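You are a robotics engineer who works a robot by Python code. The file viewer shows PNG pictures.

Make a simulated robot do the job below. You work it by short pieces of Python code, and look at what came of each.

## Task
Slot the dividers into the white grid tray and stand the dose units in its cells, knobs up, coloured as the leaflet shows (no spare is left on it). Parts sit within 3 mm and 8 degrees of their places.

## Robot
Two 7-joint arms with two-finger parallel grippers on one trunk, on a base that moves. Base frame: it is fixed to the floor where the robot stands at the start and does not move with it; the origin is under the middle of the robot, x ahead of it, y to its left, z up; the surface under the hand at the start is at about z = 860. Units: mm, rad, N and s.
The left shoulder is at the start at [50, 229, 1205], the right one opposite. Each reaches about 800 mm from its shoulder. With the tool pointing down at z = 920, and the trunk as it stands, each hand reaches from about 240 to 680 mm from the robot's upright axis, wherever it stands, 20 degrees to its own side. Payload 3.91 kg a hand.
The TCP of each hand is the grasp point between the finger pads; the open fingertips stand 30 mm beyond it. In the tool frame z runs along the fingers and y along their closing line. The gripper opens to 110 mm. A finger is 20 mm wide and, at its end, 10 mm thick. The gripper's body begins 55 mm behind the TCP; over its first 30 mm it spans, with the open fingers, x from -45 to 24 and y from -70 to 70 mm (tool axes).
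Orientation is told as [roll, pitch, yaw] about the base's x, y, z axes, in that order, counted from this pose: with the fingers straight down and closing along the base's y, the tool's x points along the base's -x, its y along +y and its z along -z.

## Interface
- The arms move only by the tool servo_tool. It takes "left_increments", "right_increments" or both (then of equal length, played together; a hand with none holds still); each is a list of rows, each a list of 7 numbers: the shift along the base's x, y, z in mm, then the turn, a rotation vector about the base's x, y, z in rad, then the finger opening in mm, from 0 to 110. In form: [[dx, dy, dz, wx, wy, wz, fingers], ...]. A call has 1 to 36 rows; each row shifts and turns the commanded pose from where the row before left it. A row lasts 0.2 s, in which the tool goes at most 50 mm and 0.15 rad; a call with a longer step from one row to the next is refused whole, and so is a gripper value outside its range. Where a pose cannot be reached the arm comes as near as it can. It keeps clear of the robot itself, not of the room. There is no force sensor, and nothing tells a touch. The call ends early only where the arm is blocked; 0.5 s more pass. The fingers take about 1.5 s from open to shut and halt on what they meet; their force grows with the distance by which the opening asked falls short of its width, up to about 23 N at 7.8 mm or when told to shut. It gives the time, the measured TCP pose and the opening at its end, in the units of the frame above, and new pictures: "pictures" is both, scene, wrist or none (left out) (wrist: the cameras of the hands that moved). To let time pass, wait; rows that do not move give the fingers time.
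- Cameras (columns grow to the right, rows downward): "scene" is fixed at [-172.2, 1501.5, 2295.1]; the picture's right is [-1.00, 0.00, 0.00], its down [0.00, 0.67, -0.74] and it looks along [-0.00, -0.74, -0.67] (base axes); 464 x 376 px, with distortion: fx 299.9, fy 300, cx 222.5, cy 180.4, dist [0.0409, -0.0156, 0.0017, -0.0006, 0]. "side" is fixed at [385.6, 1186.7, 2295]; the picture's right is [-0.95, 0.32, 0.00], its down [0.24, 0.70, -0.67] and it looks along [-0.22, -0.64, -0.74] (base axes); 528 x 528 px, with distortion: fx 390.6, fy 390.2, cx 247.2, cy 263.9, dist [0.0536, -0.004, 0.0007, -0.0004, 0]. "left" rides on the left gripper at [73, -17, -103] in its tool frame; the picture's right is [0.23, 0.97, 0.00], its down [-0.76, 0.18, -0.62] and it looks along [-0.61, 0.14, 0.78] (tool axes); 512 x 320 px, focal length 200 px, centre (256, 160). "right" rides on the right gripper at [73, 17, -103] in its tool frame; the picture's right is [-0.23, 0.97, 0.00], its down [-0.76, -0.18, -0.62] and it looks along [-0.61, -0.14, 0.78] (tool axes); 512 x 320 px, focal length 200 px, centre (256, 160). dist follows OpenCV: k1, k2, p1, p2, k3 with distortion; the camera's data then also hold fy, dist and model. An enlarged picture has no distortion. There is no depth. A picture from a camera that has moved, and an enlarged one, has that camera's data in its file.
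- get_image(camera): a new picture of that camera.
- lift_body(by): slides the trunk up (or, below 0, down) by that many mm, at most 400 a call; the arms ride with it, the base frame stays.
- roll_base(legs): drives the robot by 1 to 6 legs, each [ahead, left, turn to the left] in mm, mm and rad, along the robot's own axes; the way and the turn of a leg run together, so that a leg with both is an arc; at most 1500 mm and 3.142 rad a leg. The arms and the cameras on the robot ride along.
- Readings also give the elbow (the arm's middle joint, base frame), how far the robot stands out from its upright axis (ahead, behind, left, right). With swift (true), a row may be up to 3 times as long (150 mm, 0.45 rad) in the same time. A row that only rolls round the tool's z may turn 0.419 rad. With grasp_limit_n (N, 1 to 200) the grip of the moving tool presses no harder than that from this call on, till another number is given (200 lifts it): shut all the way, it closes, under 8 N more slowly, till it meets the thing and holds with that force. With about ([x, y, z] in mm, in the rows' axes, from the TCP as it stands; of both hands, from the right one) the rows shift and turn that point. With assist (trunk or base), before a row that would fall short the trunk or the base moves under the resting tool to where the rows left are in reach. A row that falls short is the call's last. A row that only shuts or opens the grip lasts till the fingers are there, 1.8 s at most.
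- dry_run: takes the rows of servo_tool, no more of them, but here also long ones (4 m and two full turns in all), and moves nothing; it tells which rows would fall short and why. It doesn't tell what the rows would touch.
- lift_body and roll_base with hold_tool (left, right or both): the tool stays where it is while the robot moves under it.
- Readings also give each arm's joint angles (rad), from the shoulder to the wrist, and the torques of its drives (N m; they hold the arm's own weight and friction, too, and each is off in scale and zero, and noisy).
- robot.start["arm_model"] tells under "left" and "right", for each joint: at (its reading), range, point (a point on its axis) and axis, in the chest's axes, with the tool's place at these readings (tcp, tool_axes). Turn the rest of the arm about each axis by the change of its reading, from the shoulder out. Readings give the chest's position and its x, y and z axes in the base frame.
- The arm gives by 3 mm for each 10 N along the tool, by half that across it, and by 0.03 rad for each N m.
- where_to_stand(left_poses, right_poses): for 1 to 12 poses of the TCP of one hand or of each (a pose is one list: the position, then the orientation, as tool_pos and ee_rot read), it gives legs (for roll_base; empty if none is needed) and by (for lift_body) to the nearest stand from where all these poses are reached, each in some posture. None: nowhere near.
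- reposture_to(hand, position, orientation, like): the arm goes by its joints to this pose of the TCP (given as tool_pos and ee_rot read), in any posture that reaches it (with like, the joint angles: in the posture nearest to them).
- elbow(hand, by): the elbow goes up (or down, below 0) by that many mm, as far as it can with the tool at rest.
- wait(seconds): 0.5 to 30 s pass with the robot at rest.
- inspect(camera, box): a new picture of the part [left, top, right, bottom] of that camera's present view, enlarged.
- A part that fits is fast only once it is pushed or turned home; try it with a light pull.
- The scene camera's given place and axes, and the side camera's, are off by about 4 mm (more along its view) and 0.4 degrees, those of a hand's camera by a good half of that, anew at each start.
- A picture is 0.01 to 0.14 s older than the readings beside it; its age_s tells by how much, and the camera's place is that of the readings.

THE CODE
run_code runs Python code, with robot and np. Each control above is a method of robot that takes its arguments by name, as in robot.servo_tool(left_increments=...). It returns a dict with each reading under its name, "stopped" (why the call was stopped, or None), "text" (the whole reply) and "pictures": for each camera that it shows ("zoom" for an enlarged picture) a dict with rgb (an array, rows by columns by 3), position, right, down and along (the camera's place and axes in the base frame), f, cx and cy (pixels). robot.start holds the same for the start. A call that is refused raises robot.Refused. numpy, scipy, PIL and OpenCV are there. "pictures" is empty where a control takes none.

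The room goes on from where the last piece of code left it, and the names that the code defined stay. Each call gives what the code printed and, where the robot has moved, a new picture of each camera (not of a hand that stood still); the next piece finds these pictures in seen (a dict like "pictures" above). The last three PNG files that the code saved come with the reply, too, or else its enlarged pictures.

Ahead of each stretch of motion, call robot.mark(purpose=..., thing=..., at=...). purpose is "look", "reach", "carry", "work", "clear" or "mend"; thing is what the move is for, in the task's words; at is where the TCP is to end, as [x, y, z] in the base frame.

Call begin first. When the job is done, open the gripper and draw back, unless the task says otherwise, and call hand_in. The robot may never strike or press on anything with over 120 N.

Request:
begin()

```text
The code runs in /workdir/runs/start0.
time_s: 0.0
left_tool_pos: [530.8, 235.1, 1107.7]
left_ee_rot: [-0.001, 0.0, 0.002]
left_grip_width: 110.3
left_joint angles: [1.716, 0.707, -1.497, 1.417, -1.487, 1.752, -2.417]
left_joint torques: [11.35, -0.38, 3.71, -0.37, 0.19, 0.16, -0.03]
left_elbow: [295.6, 415.9, 1244.3]
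right_tool_pos: [368.2, -194.1, 1178.2]
right_ee_rot: [-0.001, 0.0, 0.0]
right_grip_width: 110.2
right_joint angles: [1.672, 0.827, -1.117, 2.012, -1.26, 2.011, -1.871]
right_joint torques: [6.77, -0.83, 4.95, -0.85, 0.04, 0.04, 0.01]
right_elbow: [270.9, -445.7, 1236.6]
trunk travel left (down, up): [-425.0, 78.0]
robot x, y, heading: [0.1, 3.2, -0.001]
stands out: [578.0, 295.0, 480.0, 513.0]
chest position: [-0.2, -0.4, 1206.2]
chest axes: [[1.0, 0.0, 0.0], [0.0, 1.0, 0.0], [0.0, 0.0, 1.0]]
at 0 s; pictures: scene, right, left, side
```

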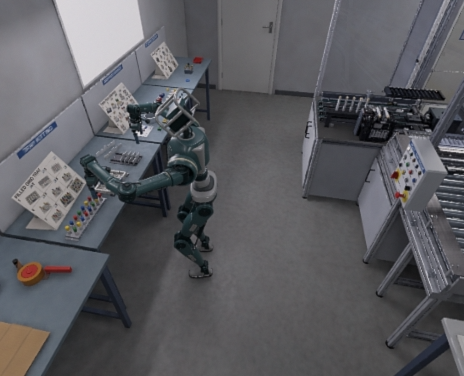

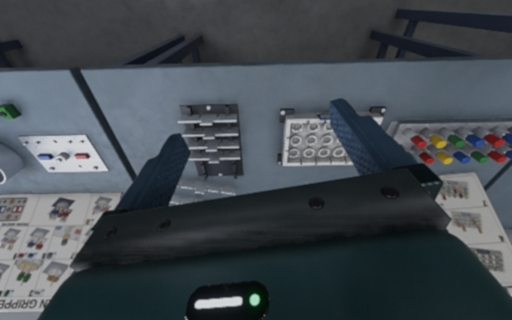

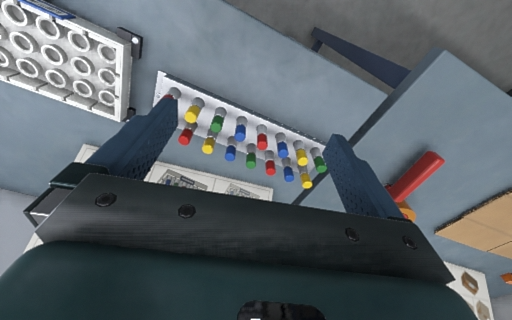

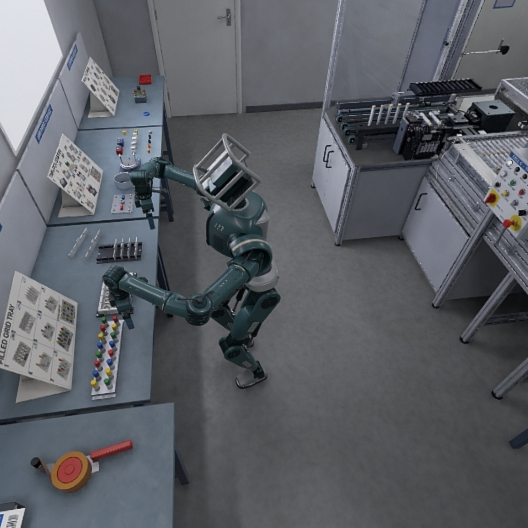

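```python
from PIL import Image
import cv2, os
def save(p,name):
    Image.fromarray(p['rgb']).save(name)
r=robot.inspect(camera='side',box=[0,265,90,405]); print(r['text']); z=r['pictures']['zoom']; print(z['rgb'].shape, {k:v for k,v in z.items() if k!='rgb'}); save(z,'a.png')
r=robot.inspect(camera='scene',box=[5,145,95,235]); z=r['pictures']['zoom'];save(z,'b.png')
r=robot.inspect(camera='side',box=[55,215,175,410]); z=r['pictures']['zoom'];save(z,'c.png')
print(robot.start.keys())
```

```text
3.83 times; it has an f, cx and cy of its own
(528, 528, 3) {'position': array([ 385.6, 1186.7, 2295. ]), 'right': array([-0.947 ,  0.3214,  0.    ]), 'down': array([ 0.2373,  0.6992, -0.6744]), 'along': array([-0.2167, -0.6387, -0.7383]), 'f': 1494.4, 'cx': 1023.1, 'cy': -4.0, 'age_s': 0.105}
dict_keys(['stopped', 'text', 'time_s', 'left_tool_pos', 'left_ee_rot', 'left_grip_width', 'left_joint angles', 'left_joint torques', 'left_elbow', 'right_tool_pos', 'right_ee_rot', 'right_grip_width', 'right_joint angles', 'right_joint torques', 'right_elbow', 'trunk travel left (down, up)', 'robot x, y, heading', 'stands out', 'chest position', 'chest axes', 'pictures', 'arm_model'])
at 0 s; pictures: a.png, b.png, c.png
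```

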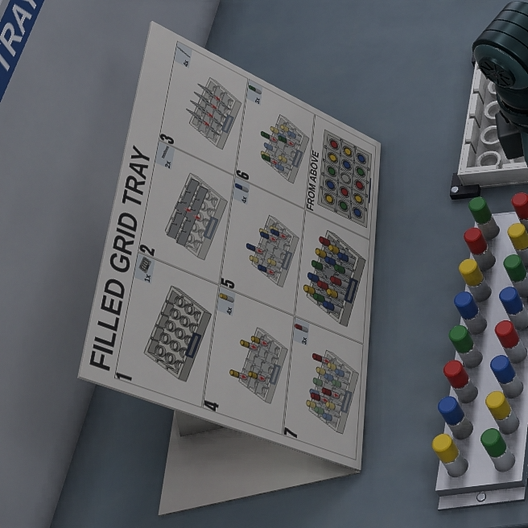

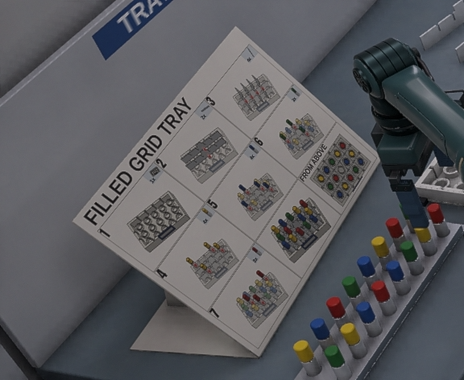

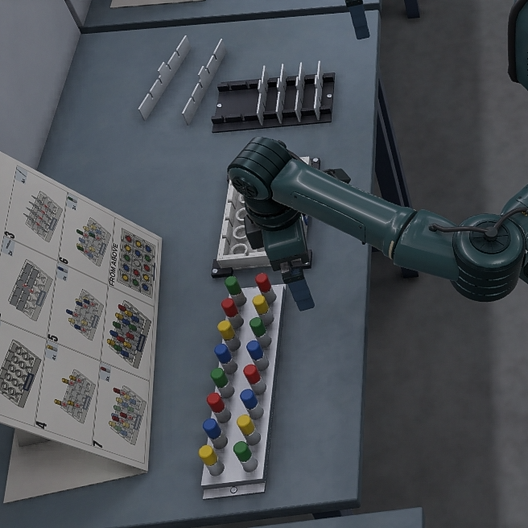

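```python
def zoom(cam,box):
    r=robot.inspect(camera=cam,box=box); return r['pictures']['zoom']
def proj(p,X):
    X=np.atleast_2d(np.array(X,float))-p['position']
    x=X@p['right']; y=X@p['down']; z=X@p['along']
    return np.stack([p['cx']+p['f']*x/z,p['cy']+p.get('fy',p['f'])*y/z],-1)
def ray(p,u,v):
    d=p['right']*(u-p['cx'])/p['f']+p['down']*(v-p['cy'])/p.get('fy',p['f'])+p['along']
    return d/np.linalg.norm(d)
def onz(p,u,v,z):
    d=ray(p,u,v); return p['position']+d*(z-p['position'][2])/d[2]
def tri(obs):
    A=np.zeros((3,3));b=np.zeros(3)
    for p,u,v in obs:
        d=ray(p,u,v); M=np.eye(3)-np.outer(d,d); A+=M; b+=M@p['position']
    X=np.linalg.solve(A,b)
    return X,[np.round(proj(p,X)[0]-[u,v],1) for p,u,v in obs]
z1=zoom('side',[0,260,88,348]); z2=zoom('side',[-0,310,88,398])
for z,n in ((z1,'a.png'),(z2,'b.png')):
    Image.fromarray(z['rgb']).rotate(-90-0,expand=True).resize((1056,1056),Image.LANCZOS).save(n)
z3=zoom('side',[45,290,90,335]);Image.fromarray(z3['rgb']).rotate(-90-0,expand=True).resize((1056,1056),Image.LANCZOS).save('c.png'); print(z3['f'])
```

```text
4612.4
at 0 s; pictures: a.png, b.png, c.png
```

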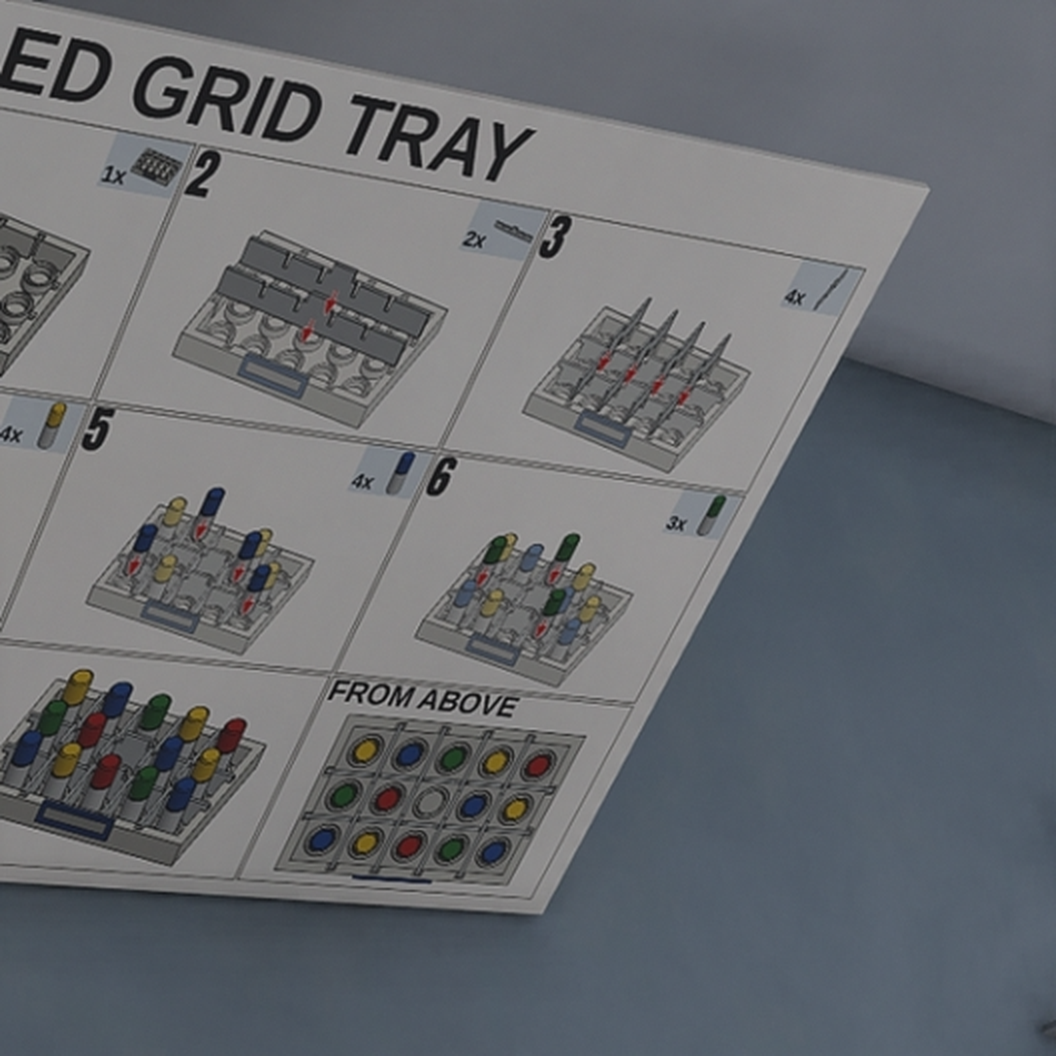

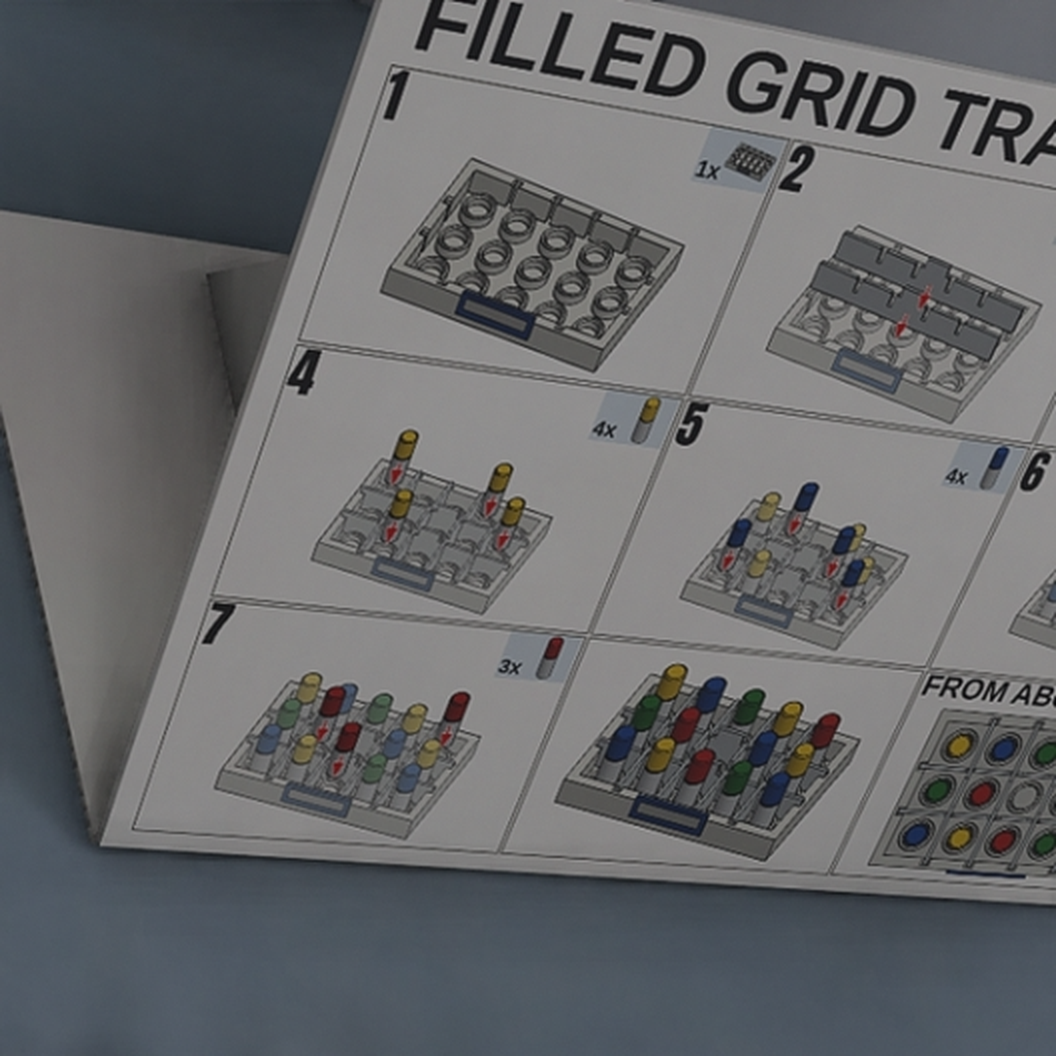

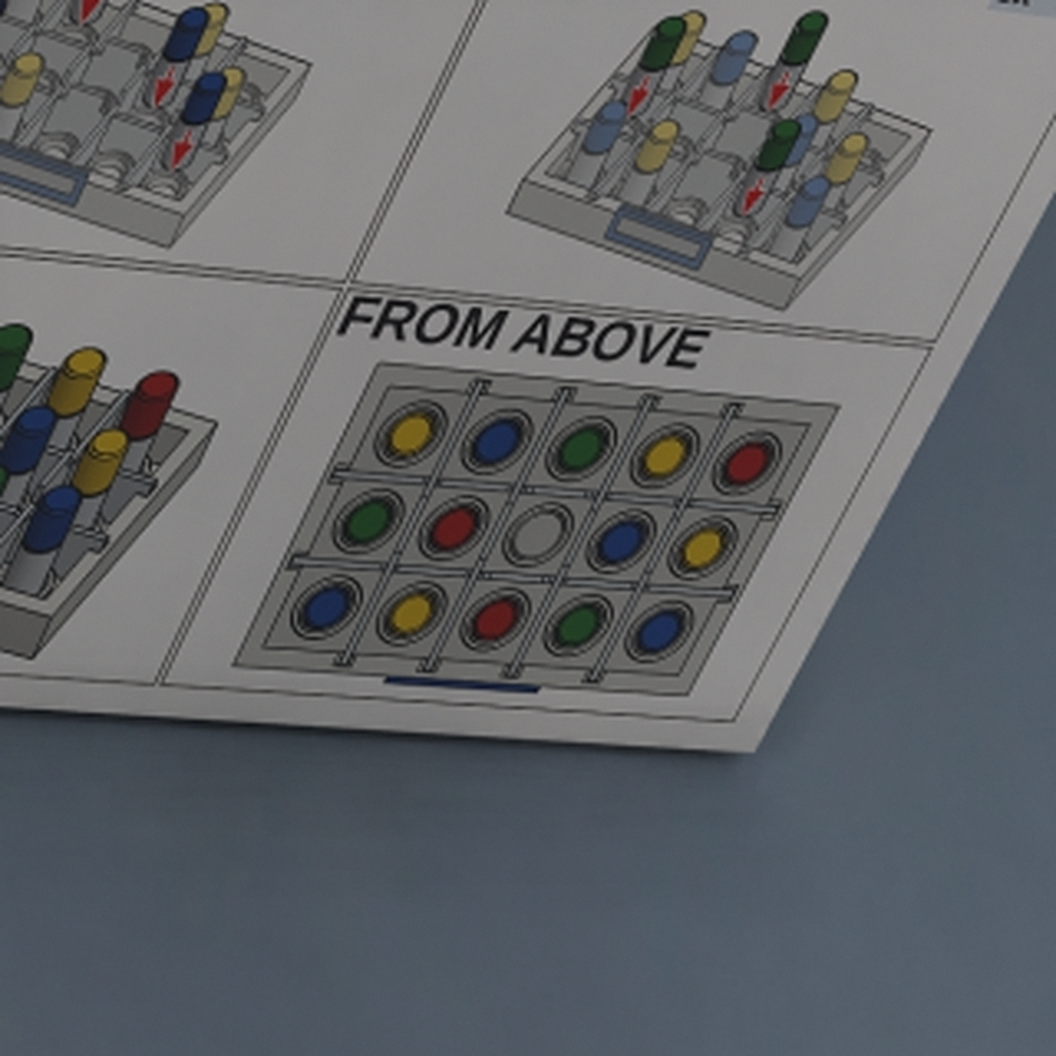

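```python
def show(p,name,s=2):
    im=Image.fromarray(p['rgb']); im.resize((int(im.width*s),int(im.height*s)),Image.LANCZOS).save(name)
zr1=zoom('right',[265,90,400,180]); show(zr1,'a.png')
zr2=zoom('right',[140,95,270,215]); show(zr2,'b.png')
zs1=zoom('side',[62,210,150,280]); show(zs1,'c.png')
for z in (zr1,zr2,zs1): print(z['rgb'].shape,z['f'],z['cx'],z['cy'],z['position'])
```

```text
(320, 512, 3) 709.9 -16.0 248.9 [ 294.6 -176.5 1282.5]
(320, 512, 3) 532.4 392.0 173.3 [ 294.6 -176.5 1282.5]
(528, 528, 3) 2393.7 1121.2 379.6 [ 385.6 1186.7 2295. ]
at 0 s; pictures: a.png, b.png, c.png
```

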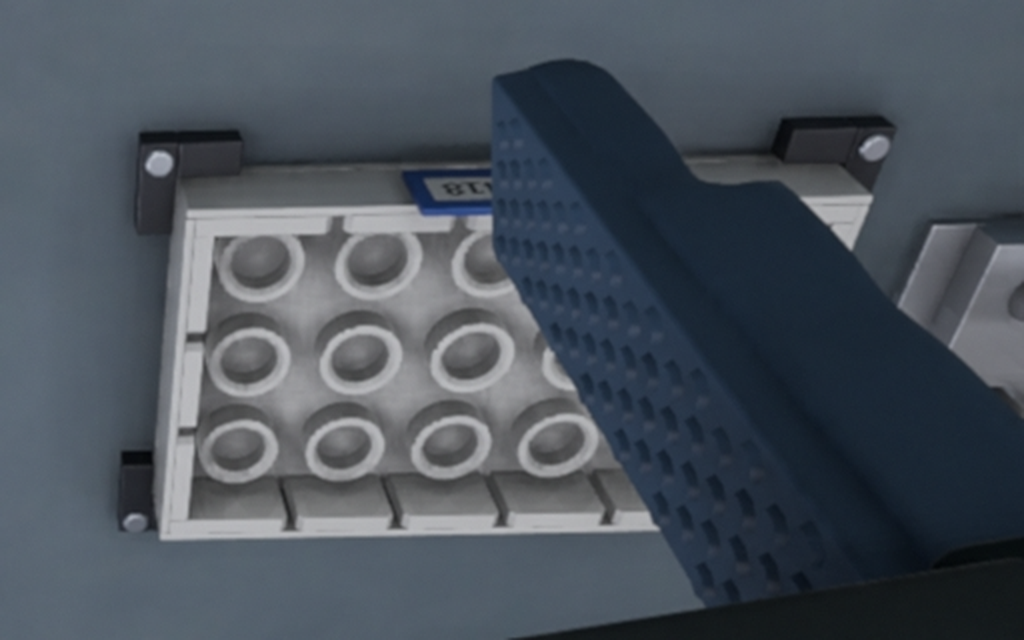

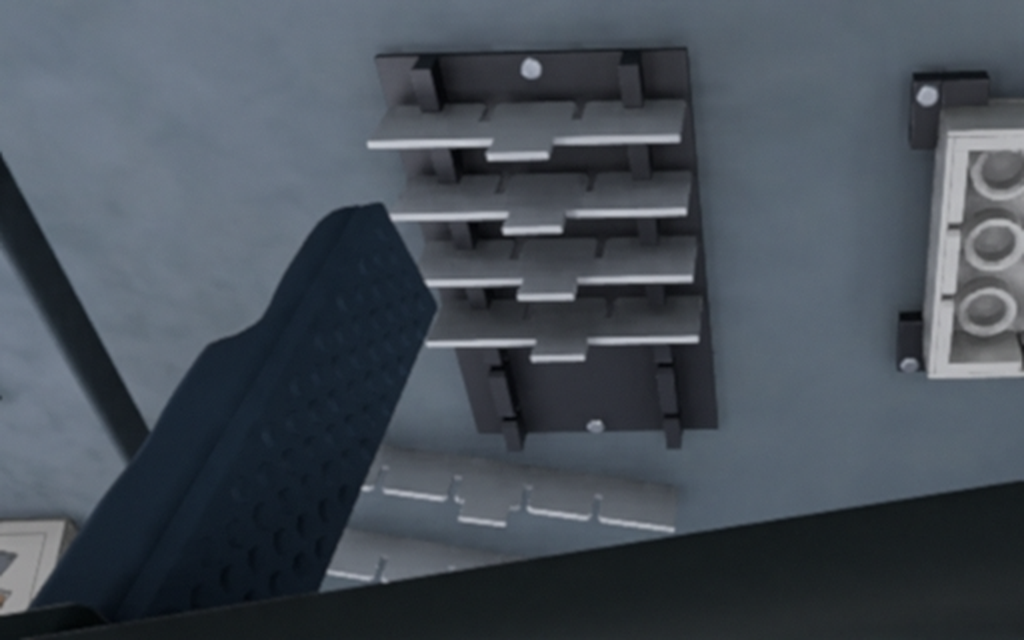

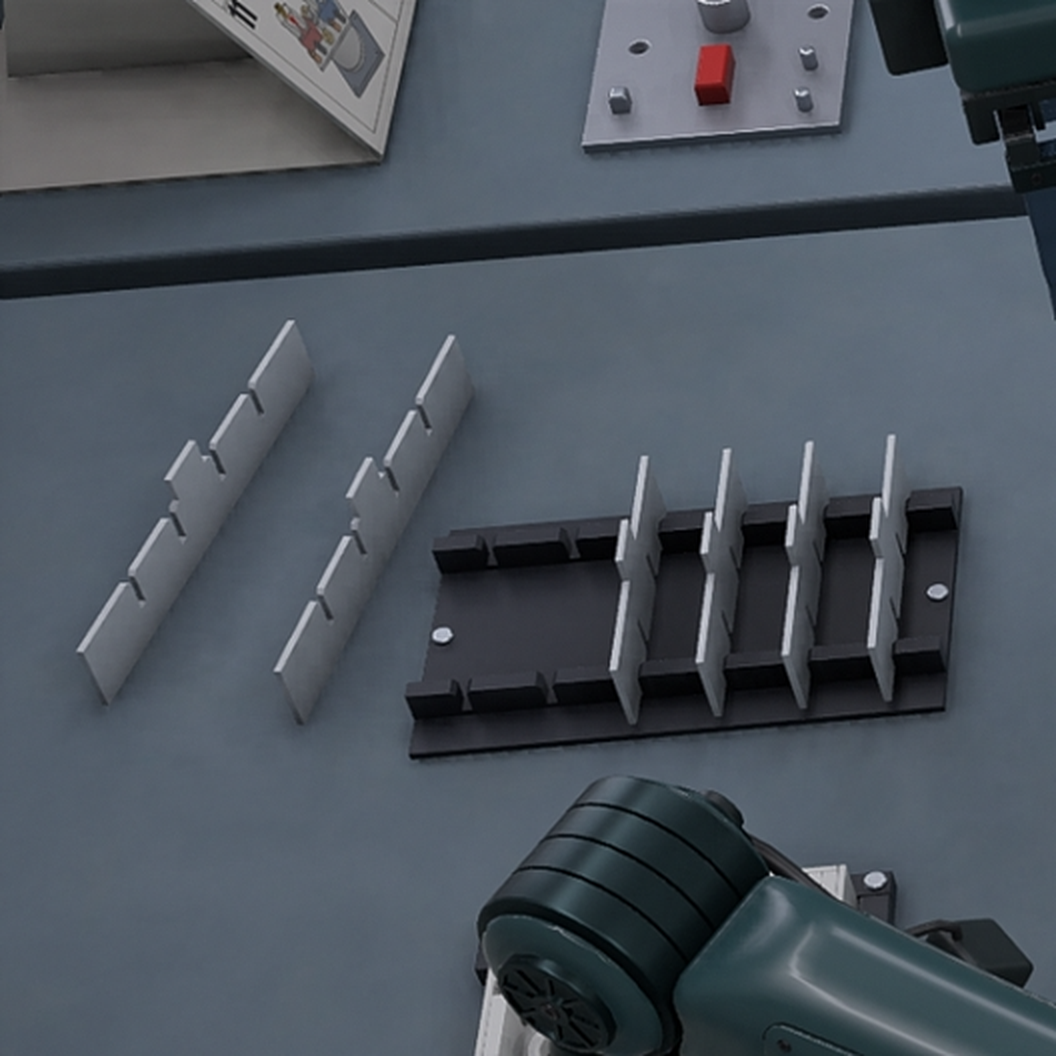

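```python
zl1=zoom('left',[0,0,180,135]); show(zl1,'a.png')
zl2=zoom('left',[150,60,340,200]); show(zl2,'b.png')
zs2=zoom('side',[65,312,153,400]); show(zs2,'c.png')
for z in (zl1,zl2,zs2): print(z['rgb'].shape,z['f'],z['cx'],z['cy'],z['position'])
print(robot.start['arm_model'])
```

```text
(320, 512, 3) 473.3 606.8 379.3 [ 456.6  217.6 1210.8]
(320, 512, 3) 456.4 281.1 228.6 [ 456.6  217.6 1210.8]
(528, 528, 3) 2361.5 1089.6 -287.2 [ 385.6 1186.7 2295. ]
{'left': {'at': [1.71514, 0.70651, -1.49714, 1.41721, -1.4865, 1.75249, -2.41763], 'range': [[-1.15192, 2.96706], [-0.40143, 2.56563], [-2.56563, 2.56563], [0.03491, 2.51327], [-2.86234, 2.86234], [-2.00713, 2.00713], [-3.00197, 3.00197]], 'point': [[50.0, 164.6, 0.0], [50.0, 229.0, 0.0], [120.0, 289.4, 10.2], [295.9, 415.1, 37.2], [379.7, 367.8, 56.3], [530.2, 235.2, 93.1], [530.3, 235.2, 38.1]], 'axis': [[0.0, -1.0, 0.0], [-0.1439, 0.0, 0.9896], [-0.7527, -0.6492, -0.1094], [0.1908, -0.056, -0.98], [-0.7379, 0.6502, -0.1808], [0.6612, 0.7503, -0.0002], [0.0, 0.0002, 1.0]], 'slides': [False, False, False, False, False, False, False], 'tcp': [530.3, 235.1, -96.9], 'tool_axes': [[-1.0, -0.0015, 0.0], [-0.0015, 1.0, -0.0002], [0.0, -0.0002, -1.0]]}, 'right': {'at': [1.67203, 0.82764, -1.11736, 2.01236, -1.2603, 2.00992, -1.87082], 'range': [[-1.15192, 2.96706], [-0.40143, 2.56563], [-2.56563, 2.56563], [0.03491, 2.51327], [-2.86234, 2.86234], [-2.00713, 2.00713], [-3.00197, 3.00197]], 'point': [[50.0, -164.6, 0.0], [50.0, -229.0, 0.0], [112.6, -297.5, 6.4], [271.0, -445.1, 31.2], [314.1, -370.2, 77.6], [368.7, -193.8, 164.3], [368.7, -193.8, 109.3]], 'axis': [[0.0, -1.0, 0.0], [0.101, 0.0, -0.9949], [0.6732, -0.7363, 0.0683], [-0.4117, -0.2964, 0.8618], [0.2676, 0.8646, 0.4252], [-0.9553, 0.2957, 0.0], [0.0001, 0.0, -1.0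]], 'slides': [False, False, False, False, False, False, False], 'tcp': [368.7, -193.8, -25.7], 'tool_axes': [[-1.0, 0.0001, -0.0001], [0.0001, 1.0, 0.0], [0.0001, 0.0, -1.0]]}}
at 0 s; pictures: a.png, b.png, c.png
```

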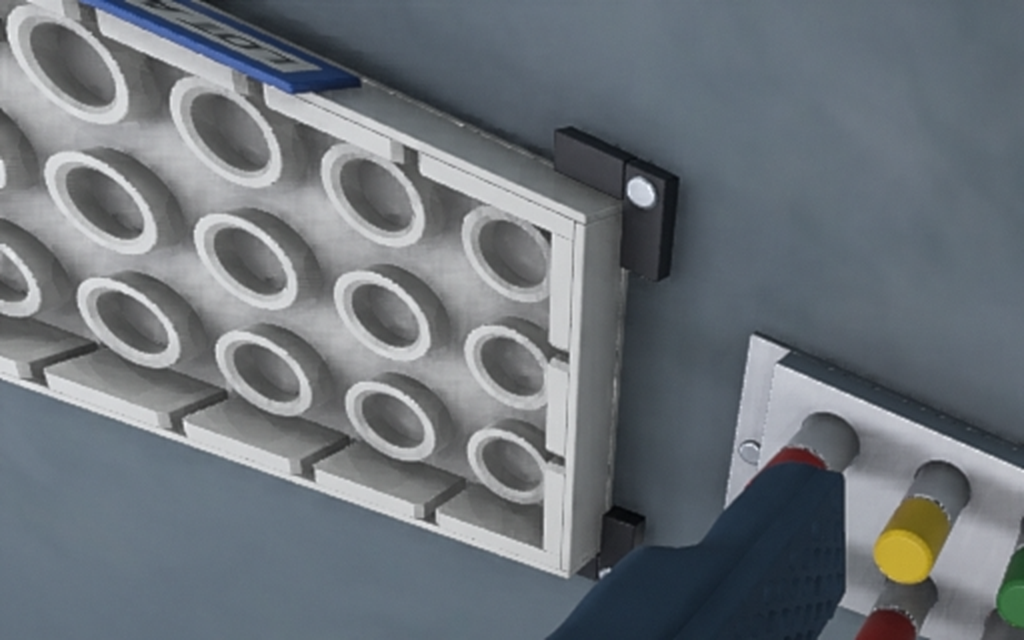

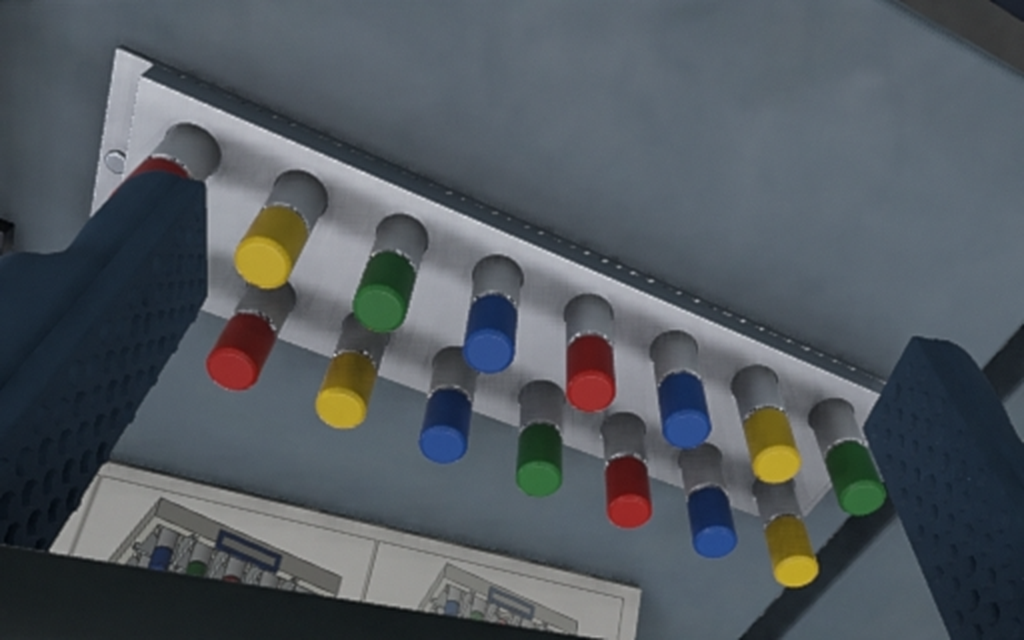

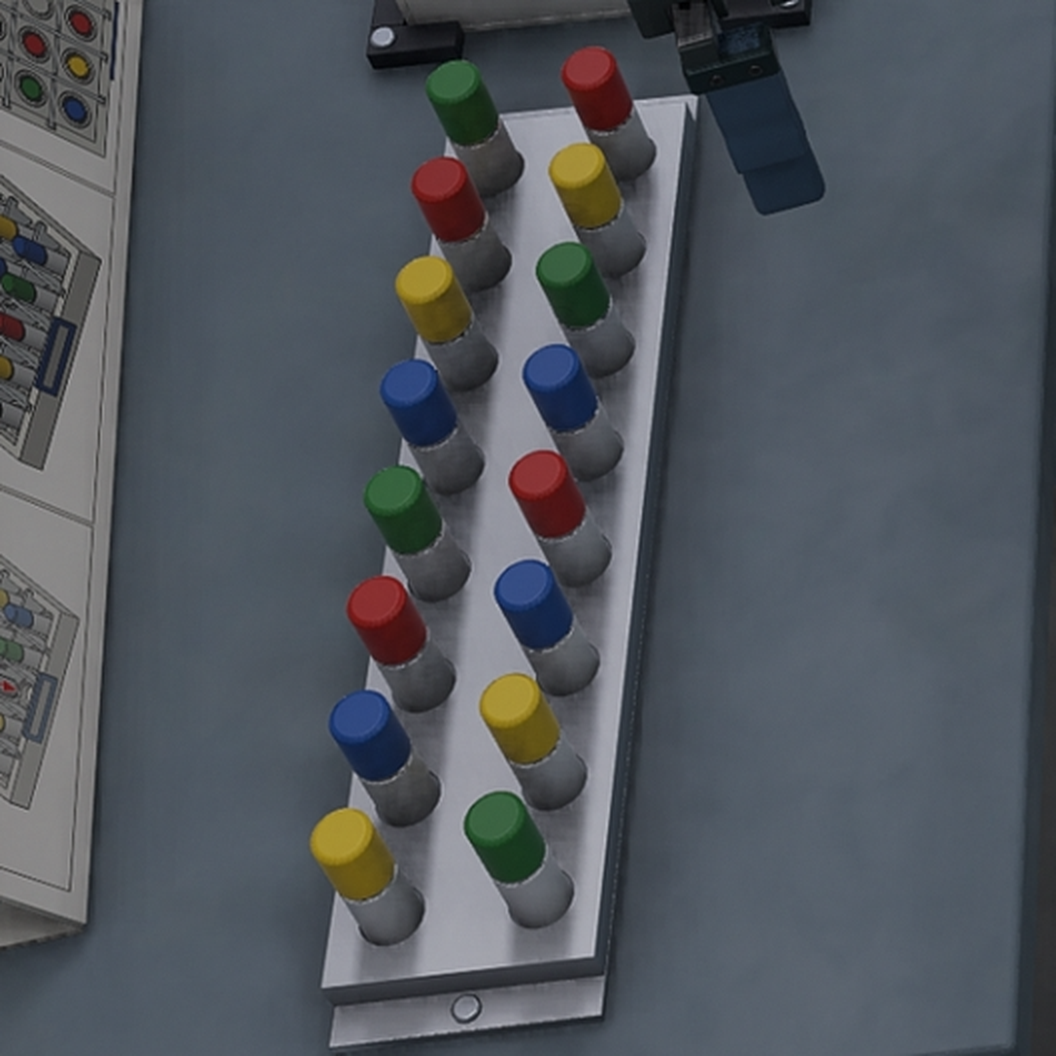

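```python
np.set_printoptions(precision=2,suppress=True,linewidth=150)
def T(*obs,s=2):
    return tri([(p,u/s,v/s) for p,u,v in obs])
print('tray NL top',T((zr1,870,198),(zl1,585,217)))
print('bolt NL',T((zr1,875,147),(zl1,641,192),(zs2,788,2)))
print('bolt NL',T((zr1,875,147),(zl1,641,192)))
print('bolt NR',T((zr1,159,163),(zs1,875,881)))
print('rack bolt near',T((zr2,531,68),(zs1,937,592)))
print('rack bolt far',T((zr2,595,426),(zs1,442,635)))
print('short1 top L',T((zr2,681,138),(zs1,871,650)))
print('short1 top R',T((zr2,369,146),(zs1,891,436)))
print('short1 tab L',T((zr2,549,156),(zs1,874,542)))
print('short1 tab R',T((zr2,488,157),(zs1,877,499)))
print('short4 top L',T((zr2,698,341),(zs1,614,668)))
print('short4 tab L',T((zr2,585,358),(zs1,619,560)))
print('long1 top L',T((zr2,674,528),(zs1,278,673)))
print('long1 tab L',T((zr2,505,525),(zs1,349,496)))
print('long1 tab R',T((zr2,459,519),(zs1,369,459)))
for n,a,b in [('y',(263,262),(578,166)),('g',(379,308),(565,265)),('b',(488,350),(552,368)),('r',(590,390),(538,474)),('g8',(862,496),(494,817)),('y8',(794,569),(340,834)),('r2',(232,368),(440,180))]:
    print(n,T((zl2,*a),(zs2,*b)))
```

```text
tray NL top (array([548.99,  45.36, 888.67]), [array([ 0.4, -1.1]), array([-0.4,  1.1])])
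bolt NL (array([544.16,  55.48, 866.98]), [array([-0.9, -1.8]), array([5.3, 3.2]), array([-0.6, -4. ])])
bolt NL (array([542.62,  54.14, 870.91]), [array([ 0.3, -0.9]), array([-0.3,  0.8])])
bolt NR (array([ 499.57, -162.26,  865.86]), [array([ 0.4, -1.4]), array([-1.4, -0.6])])
rack bolt near (array([ 453.01, -322.75,  858.54]), [array([ 0.2, -0.8]), array([-1.1, -0.6])])
rack bolt far (array([ 652.  , -363.93,  859.67]), [array([ 0.7, -1.3]), array([-1.7, -1.6])])
short1 top L (array([ 481.87, -262.77,  892.67]), [array([ 0.3, -1.3]), array([-1.5, -0.8])])
short1 top R (array([ 456.62, -387.52,  891.96]), [array([ 0.5, -1.5]), array([-1.6, -1. ])])
short1 tab L (array([ 471.76, -313.38,  903.74]), [array([ 0.5, -1.9]), array([-1.9, -1.1])])
short1 tab R (array([ 466.69, -337.06,  904.58]), [array([ 0.4, -1.3]), array([-1.4, -0.9])])
short4 top L (array([ 581.38, -283.67,  895.71]), [array([ 0.7, -1.6]), array([-2. , -1.5])])
short4 tab L (array([ 571.36, -333.5 ,  906.58]), [array([ 0.7, -1.4]), array([-1.6, -1.4])])
long1 top L (array([ 711.91, -335.32,  885.91]), [array([ 0.8, -1.4]), array([-1.8, -1.9])])
long1 tab L (array([ 674.62, -416.01,  899.82]), [array([ 1. , -1.4]), array([-1.6, -2. ])])
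long1 tab R (array([ 665.58, -438.22,  898.54]), [array([ 1.2, -1.7]), array([-1.9, -2.4])])
y (array([616.02, 151.8 , 927.78]), [array([ 1.5, -1.6]), array([-2.1, -1.3])])
g (array([624.07, 191.85, 928.97]), [array([ 1.3, -1.5]), array([-2.1, -1.1])])
b (array([632.02, 231.76, 929.64]), [array([ 1. , -1.3]), array([-1.9, -0.9])])
r (array([640.04, 271.51, 930.58]), [array([ 0.8, -1.1]), array([-1.7, -0.7])])
g8 (array([664.03, 390.43, 932.65]), [array([ 0.5, -0.6]), array([-1.2, -0.5])])
y8 (array([709.75, 380.23, 931.92]), [array([ 0.7, -0.8]), array([-1.7, -0.7])])
r2 (array([661.23, 142.55, 928.62]), [array([ 1.9, -1.6]), array([-2.3, -1.9])])
at 0 s; pictures: none, as the robot has not moved
```

```python
pr=robot.get_image(camera='right')['pictures']['right']
for u,v in [(10,69),(150,66),(300,63),(500,60)]:
    print(onz(pr,u,v,860))
th=np.radians(-11.6)
U=np.array([np.cos(th),np.sin(th),0]);V=np.array([-np.sin(th),np.cos(th),0])
for u,v in [(10,69),(150,66),(300,63),(500,60)]:
    X=onz(pr,u,v,860); print(X@U,X@V)
for n,(u,v),z in [('l2 tabL',(168,480),899),('l2 tabR',(190,441),899),('l2 L',(81,653),886),('l2 R',(291,321),886),('l1 L',(278,673),886),('l1 R',(451,336),886),('l1 tabL',(349,496),899),('l1 tabR',(369,459),899)]:
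    X=onz(zs1,u/2,v/2,z); print(n,X,X@U,X@V)
zz=zoom('scene',[120,80,260,290]); show(zz,'a.png')
zz=zoom('side',[130,130,330,400]); show(zz,'b.png')
```

```text
[ 286.91 -676.17  860.  ]
[ 345.19 -402.48  860.  ]
[ 406.91 -114.53  860.  ]
[489.58 262.65 860.  ]
417.0116725945122 -604.6668519126832
419.0731153198835 -324.85178647407
421.628848457983 -30.37250734947444
426.7677192110959 355.73315964018303
l2 tabL [ 744.7  -448.51  899.  ] 819.6762722777365 -289.6081359019103
l2 tabR [ 734.89 -469.96  899.  ] 814.3821697834882 -312.58973996451004
l2 L [ 786.06 -370.29  886.  ] 844.4626085649545 -204.67100584294457
l2 R [ 692.96 -549.54  886.  ] 789.3076878258398 -398.97918160051665
l1 L [ 710.82 -332.92  886.  ] 763.2417396095215 -183.19320990148086
l1 R [ 627.84 -517.29  886.  ] 719.0315043787994 -380.47818303115304
l1 tabL [ 673.85 -414.41  899.  ] 743.4130699806822 -270.45260449671537
l1 tabR [ 664.39 -434.55  899.  ] 738.2000760891952 -292.0782261853514
at 0 s; pictures: a.png, b.png
```

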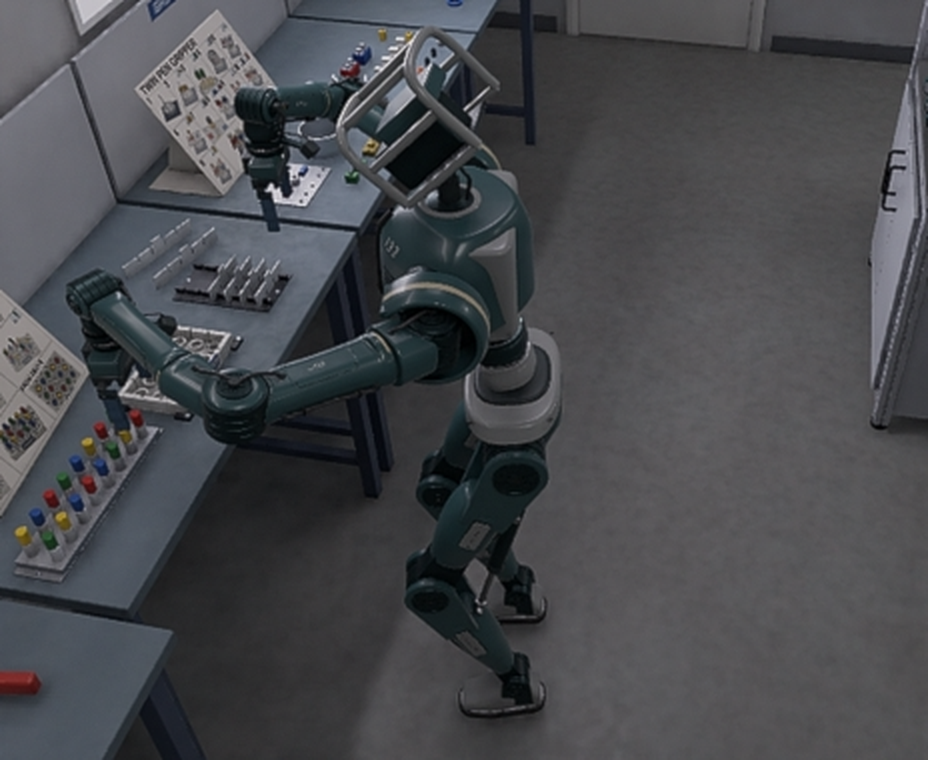

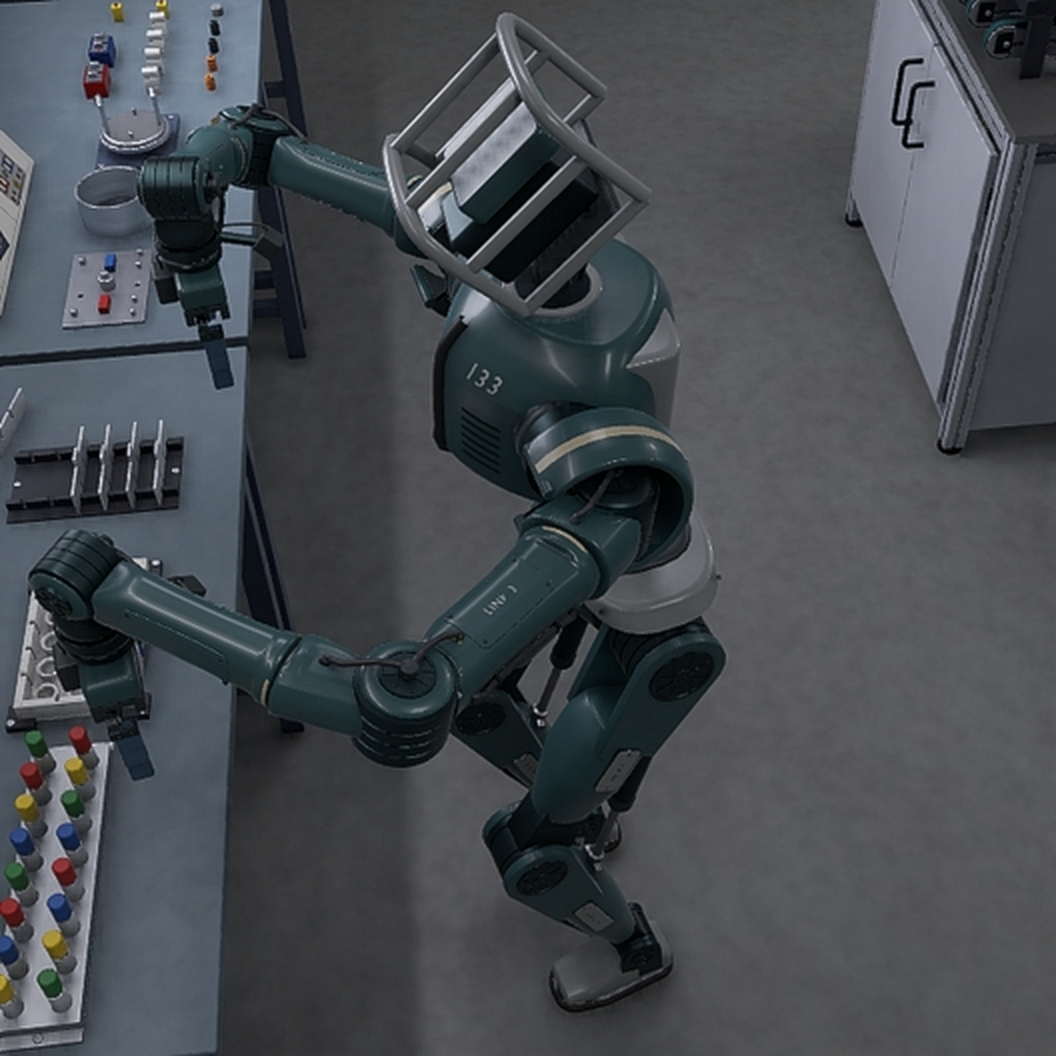

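```python
za=zoom('side',[0,265,90,405]); zb=zoom('scene',[5,145,95,235])
for a,b in [((152,21),(235,27)),((79,376),(73,219)),((360,470),(259,356)),((380,144),(378,163))]:
    X,e=T((za,*a),(zb,*b),s=1); print(X,X@U,X@V,e)
def B(u,v,z): return U*u+V*v+np.array([0,0,z])
y0=th
L=[list(B(573,515,935))+[0,0,y0+np.pi/2],list(B(620,232,935))+[0,0,y0+np.pi/2],list(B(630,-25,935))+[0,0,y0+np.pi/2],list(B(554,127,935))+[0,0,y0+np.pi/2]]
R=[list(B(817,-301,915))+[0,0,y0-np.pi/2-0.25],list(B(817,-301,1000))+[0,0,y0-np.pi/2-0.25],list(B(525,-225,920))+[0,0,y0-np.pi/2],list(B(592,110,920))+[0,0,y0],list(B(573,51,920))+[0,0,y0-np.pi/2]]
print(robot.where_to_stand(left_poses=[[float(x) for x in p] for p in L],right_poses=[[float(x) for x in p] for p in R])['text'])
```

```text
[ 905.84  -58.63 1146.19] 899.12636862589 124.71580316348759 [array([-0.6,  1.8]), array([ 0.6, -1.2])]
[ 945.89  346.3  1142.03] 856.9418500982564 529.423616893629 [array([-0.6,  1. ]), array([ 0.4, -0.5])]
[800.17 357.07 880.68] 712.0270075526603 510.66998086484045 [array([-0.7,  1.3]), array([ 0.6, -0.8])]
[762.22 -43.78 886.37] 755.4526596535532 110.37513712675434 [array([-1.3,  5.4]), array([ 1.9, -3.5])]
legs: [[225.0, -150.0, 0.0]]
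by: -200.0
at 0 s; pictures: scene, side, 017_zoom.png, 018_zoom.png
```

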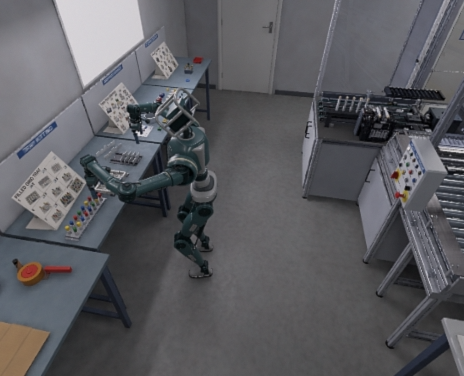

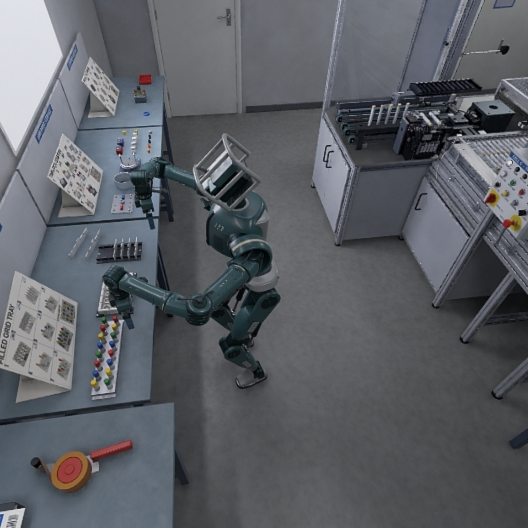

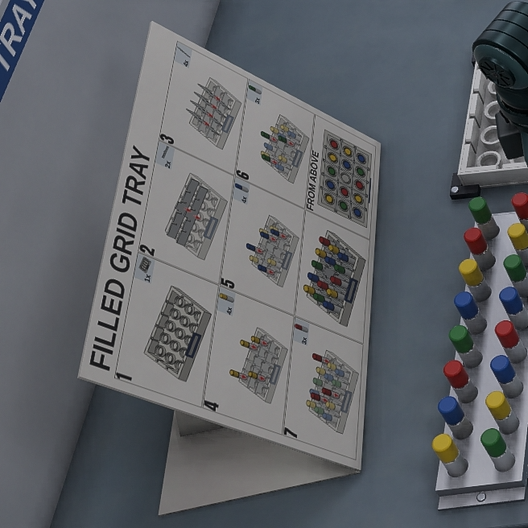

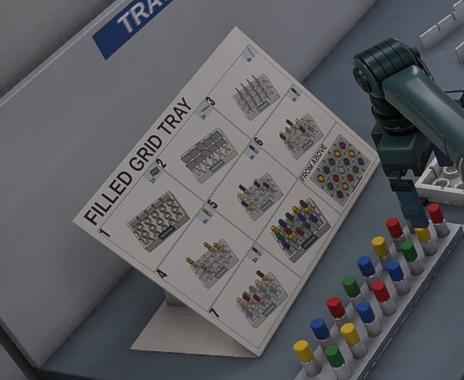

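```python
from scipy.spatial.transform import Rotation as Rot
from scipy.optimize import least_squares
AM=robot.start['arm_model']
def fk(h,q):
    m=AM[h]; R=np.eye(3); t=np.zeros(3); pts=[]
    for i in range(7):
        a=np.array(m['axis'][i]);a/=np.linalg.norm(a); p=np.array(m['point'][i])
        pts.append(R@p+t)
        Ri=Rot.from_rotvec(a*(q[i]-m['at'][i])).as_matrix()
        t=R@(p-Ri@p)+t; R=R@Ri
    return R@np.array(m['tcp'])+t, R@np.array(m['tool_axes']).T, pts
R0=np.diag([-1.,1,-1])
def Rtool(rpy): return Rot.from_euler('xyz',rpy).as_matrix()@R0
def ik(h,P,Rt,q0,w=0.5):
    rg=np.array(AM[h]['range'])
    def f(q):
        p,R,_=fk(h,q); return np.r_[p-P,300*Rot.from_matrix(R@Rt.T).as_rotvec(),w*(q-q0)]
    s=least_squares(f,np.clip(q0,rg[:,0]+.02,rg[:,1]-.02),bounds=(rg[:,0]+.01,rg[:,1]-.01))
    return s.x,np.linalg.norm(s.fun[:6])
def chk(h,u,v,z,yaw,st=(215,0,1206)):
    q0=np.array(AM[h]['at']); 
    if abs(yaw)>1: q0[6]+= yaw if h=='left' else -yaw
    q,e=ik(h,np.array([u-st[0],v-st[1],z-st[2]]),Rtool([0,0,yaw]),q0)
    print(h,(u,v,z,round(yaw,2)),q,round(e,2),'elbow',fk(h,q)[2][3].round())
hp=np.pi/2
for a in [(817,-301,915,-hp-.27),(817,-301,1000,-hp-.27),(525,-225,920,-hp),(592,110,920,0),(592,-10,920,0),(573,51,920,-hp),(573,51,1000,-hp)]: chk('right',*a)
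for yaw in (0,hp):
  for a in [(573,515,935),(620,515,935),(573,232,935),(630,-25,935),(554,-25,935),(554,-25,1020),(554,127,935)]: chk('left',*a,yaw)
```

```text
right (817, -301, 915, -1.84) [ 1.34  0.57 -1.46  0.91 -1.72  1.44 -0.97] 0.0 elbow [ 315. -380.  -60.]
right (817, -301, 1000, -1.84) [ 1.47  0.61 -1.42  0.98 -1.69  1.6  -0.93] 0.0 elbow [ 315. -390.  -23.]
right (525, -225, 920, -1.57) [ 1.14  1.12 -1.49  2.33 -1.92  1.48 -0.35] 0.0 elbow [ 191. -499.  -63.]
right (592, 110, 920, 0) [ 1.29 -0.07 -1.58  1.46 -1.85  1.55 -1.61] 0.0 elbow [ 346. -189.  -85.]
right (592, -10, 920, 0) [ 1.25  0.32 -1.53  1.82 -1.88  1.59 -1.65] 0.0 elbow [ 335. -308.  -95.]
right (573, 51, 920, -1.57) [ 1.26  0.13 -1.56  1.73 -1.88  1.59  0.02] 0.0 elbow [ 345. -249.  -96.]
right (573, 51, 1000, -1.57) [ 1.41  0.13 -1.46  1.77 -1.71  1.69  0.06] 0.0 elbow [ 356. -248.  -48.]
left (573, 515, 935, 0) [ 1.48  1.57 -1.74  1.72 -1.61  1.32 -2.99] 0.0 elbow [ 68. 539.  -5.]
left (620, 515, 935, 0) [ 1.6   1.42 -1.86  1.57 -1.57  1.31 -2.99] 3.42 elbow [114. 533.  -4.]
left (573, 232, 935, 0) [ 1.4   1.07 -1.67  2.18 -1.78  1.42 -2.01] 0.0 elbow [214. 491. -31.]
left (630, -25, 935, 0) [ 1.4   0.19 -1.62  1.61 -1.74  1.49 -1.71] 0.0 elbow [353. 268. -54.]
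left (554, -25, 935, 0) [ 1.36  0.21 -1.63  1.88 -1.8   1.54 -1.47] 0.0 elbow [350. 275. -67.]
left (554, -25, 1020, 0) [ 1.57  0.21 -1.55  1.91 -1.57  1.59 -1.44] 0.0 elbow [357. 275.  -1.]
left (554, 127, 935, 0) [ 1.36  0.73 -1.63  2.18 -1.82  1.49 -1.68] 0.0 elbow [287. 422. -53.]
left (573, 515, 935, 1.57) [ 1.48  1.58 -1.74  1.72 -1.61  1.32 -1.42] 0.0 elbow [ 68. 539.  -5.]
left (620, 515, 935, 1.57) [ 1.46  1.43 -1.69  1.55 -1.58  1.33 -1.44] 0.0 elbow [113. 533. -10.]
left (573, 232, 935, 1.57) [ 1.4   1.07 -1.67  2.18 -1.78  1.42 -0.44] 0.0 elbow [214. 491. -31.]
left (630, -25, 935, 1.57) [ 1.4   0.19 -1.62  1.61 -1.74  1.49 -0.14] 0.0 elbow [353. 268. -54.]
left (554, -25, 935, 1.57) [ 1.36  0.21 -1.63  1.88 -1.8   1.54  0.1 ] 0.0 elbow [350. 275. -67.]
left (554, -25, 1020, 1.57) [ 1.57  0.21 -1.55  1.91 -1.57  1.59  0.13] 0.0 elbow [357. 275.  -1.]
left (554, 127, 935, 1.57) [ 1.36  0.73 -1.63  2.18 -1.82  1.49 -0.11] 0.0 elbow [288. 422. -53.]
at 0 s; pictures: none, as the robot has not moved
```

```python
PIC0={'zr1':zr1,'zr2':zr2,'zl1':zl1,'zl2':zl2}
st0=robot.start
robot.mark(purpose='reach',thing='long divider',at=[float(x) for x in B(583,-197,1178)])
r=robot.roll_base(legs=[[214,-25,-0.2025]]); print(r['text']); last=r
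```

```text
time_s: 2.0
left_tool_pos: [777.9, 77.8, 1107.2]
left_ee_rot: [0.0, 0.0, -0.201]
left_grip_width: 110.3
left_joint angles: [1.716, 0.707, -1.497, 1.417, -1.487, 1.752, -2.417]
left_joint torques: [11.24, -0.24, 3.66, -0.39, 0.21, 0.18, -0.02]
left_elbow: [586.0, 298.3, 1243.1]
right_tool_pos: [533.7, -311.2, 1178.8]
right_ee_rot: [0.0, 0.0, -0.202]
right_grip_width: 110.2
right_joint angles: [1.672, 0.827, -1.117, 2.012, -1.26, 2.011, -1.871]
right_joint torques: [6.77, -1.04, 4.9, -1.07, 0.01, 0.1, 0.02]
right_elbow: [388.3, -537.8, 1233.8]
trunk travel left (down, up): [-425.0, 78.0]
robot x, y, heading: [209.1, -45.2, -0.202]
stands out: [579.0, 295.0, 479.0, 514.0]
chest position: [211.2, -47.8, 1205.2]
chest axes: [[0.9795, -0.2013, -0.0003], [0.2013, 0.9795, 0.0001], [0.0003, -0.0002, 1.0]]
at 2 s; pictures: scene, right, left, side
```

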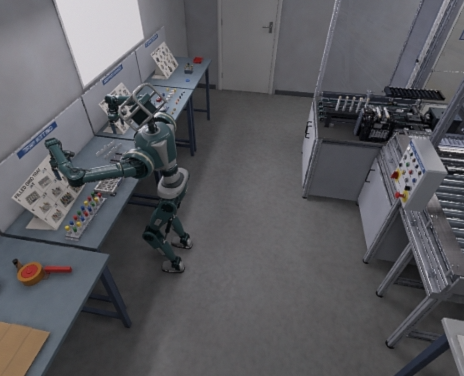

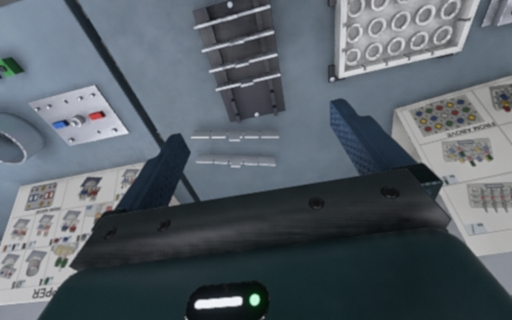

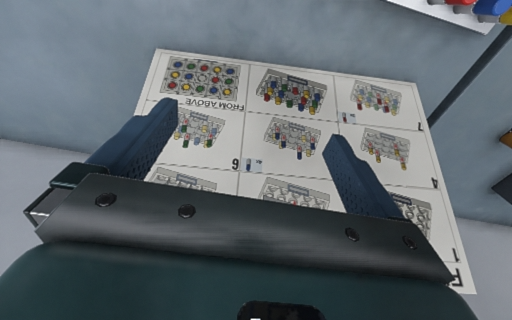

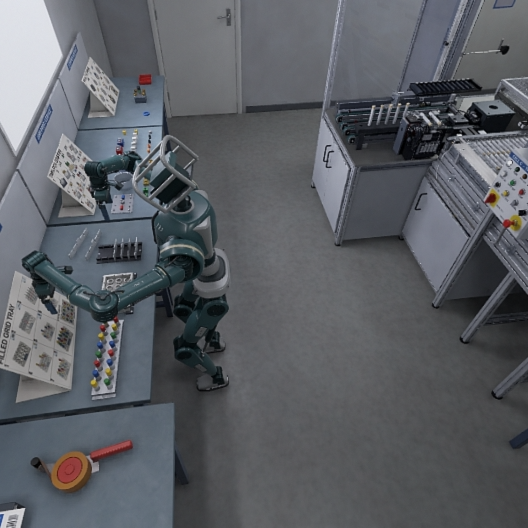

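```python
st1=r
zl3=zoom('left',[155,50,345,125]); Image.fromarray(zl3['rgb']).rotate(180).resize((1280,800),Image.LANCZOS).save('a.png')
zr3=zoom('right',[185,110,290,180]); show(zr3,'b.png',2)
zr4=zoom('right',[320,0,490,90]); show(zr4,'c.png',2)
zr5=zoom('right',[150,0,330,125])
```

```text
at 2 s; pictures: a.png, b.png, c.png
```

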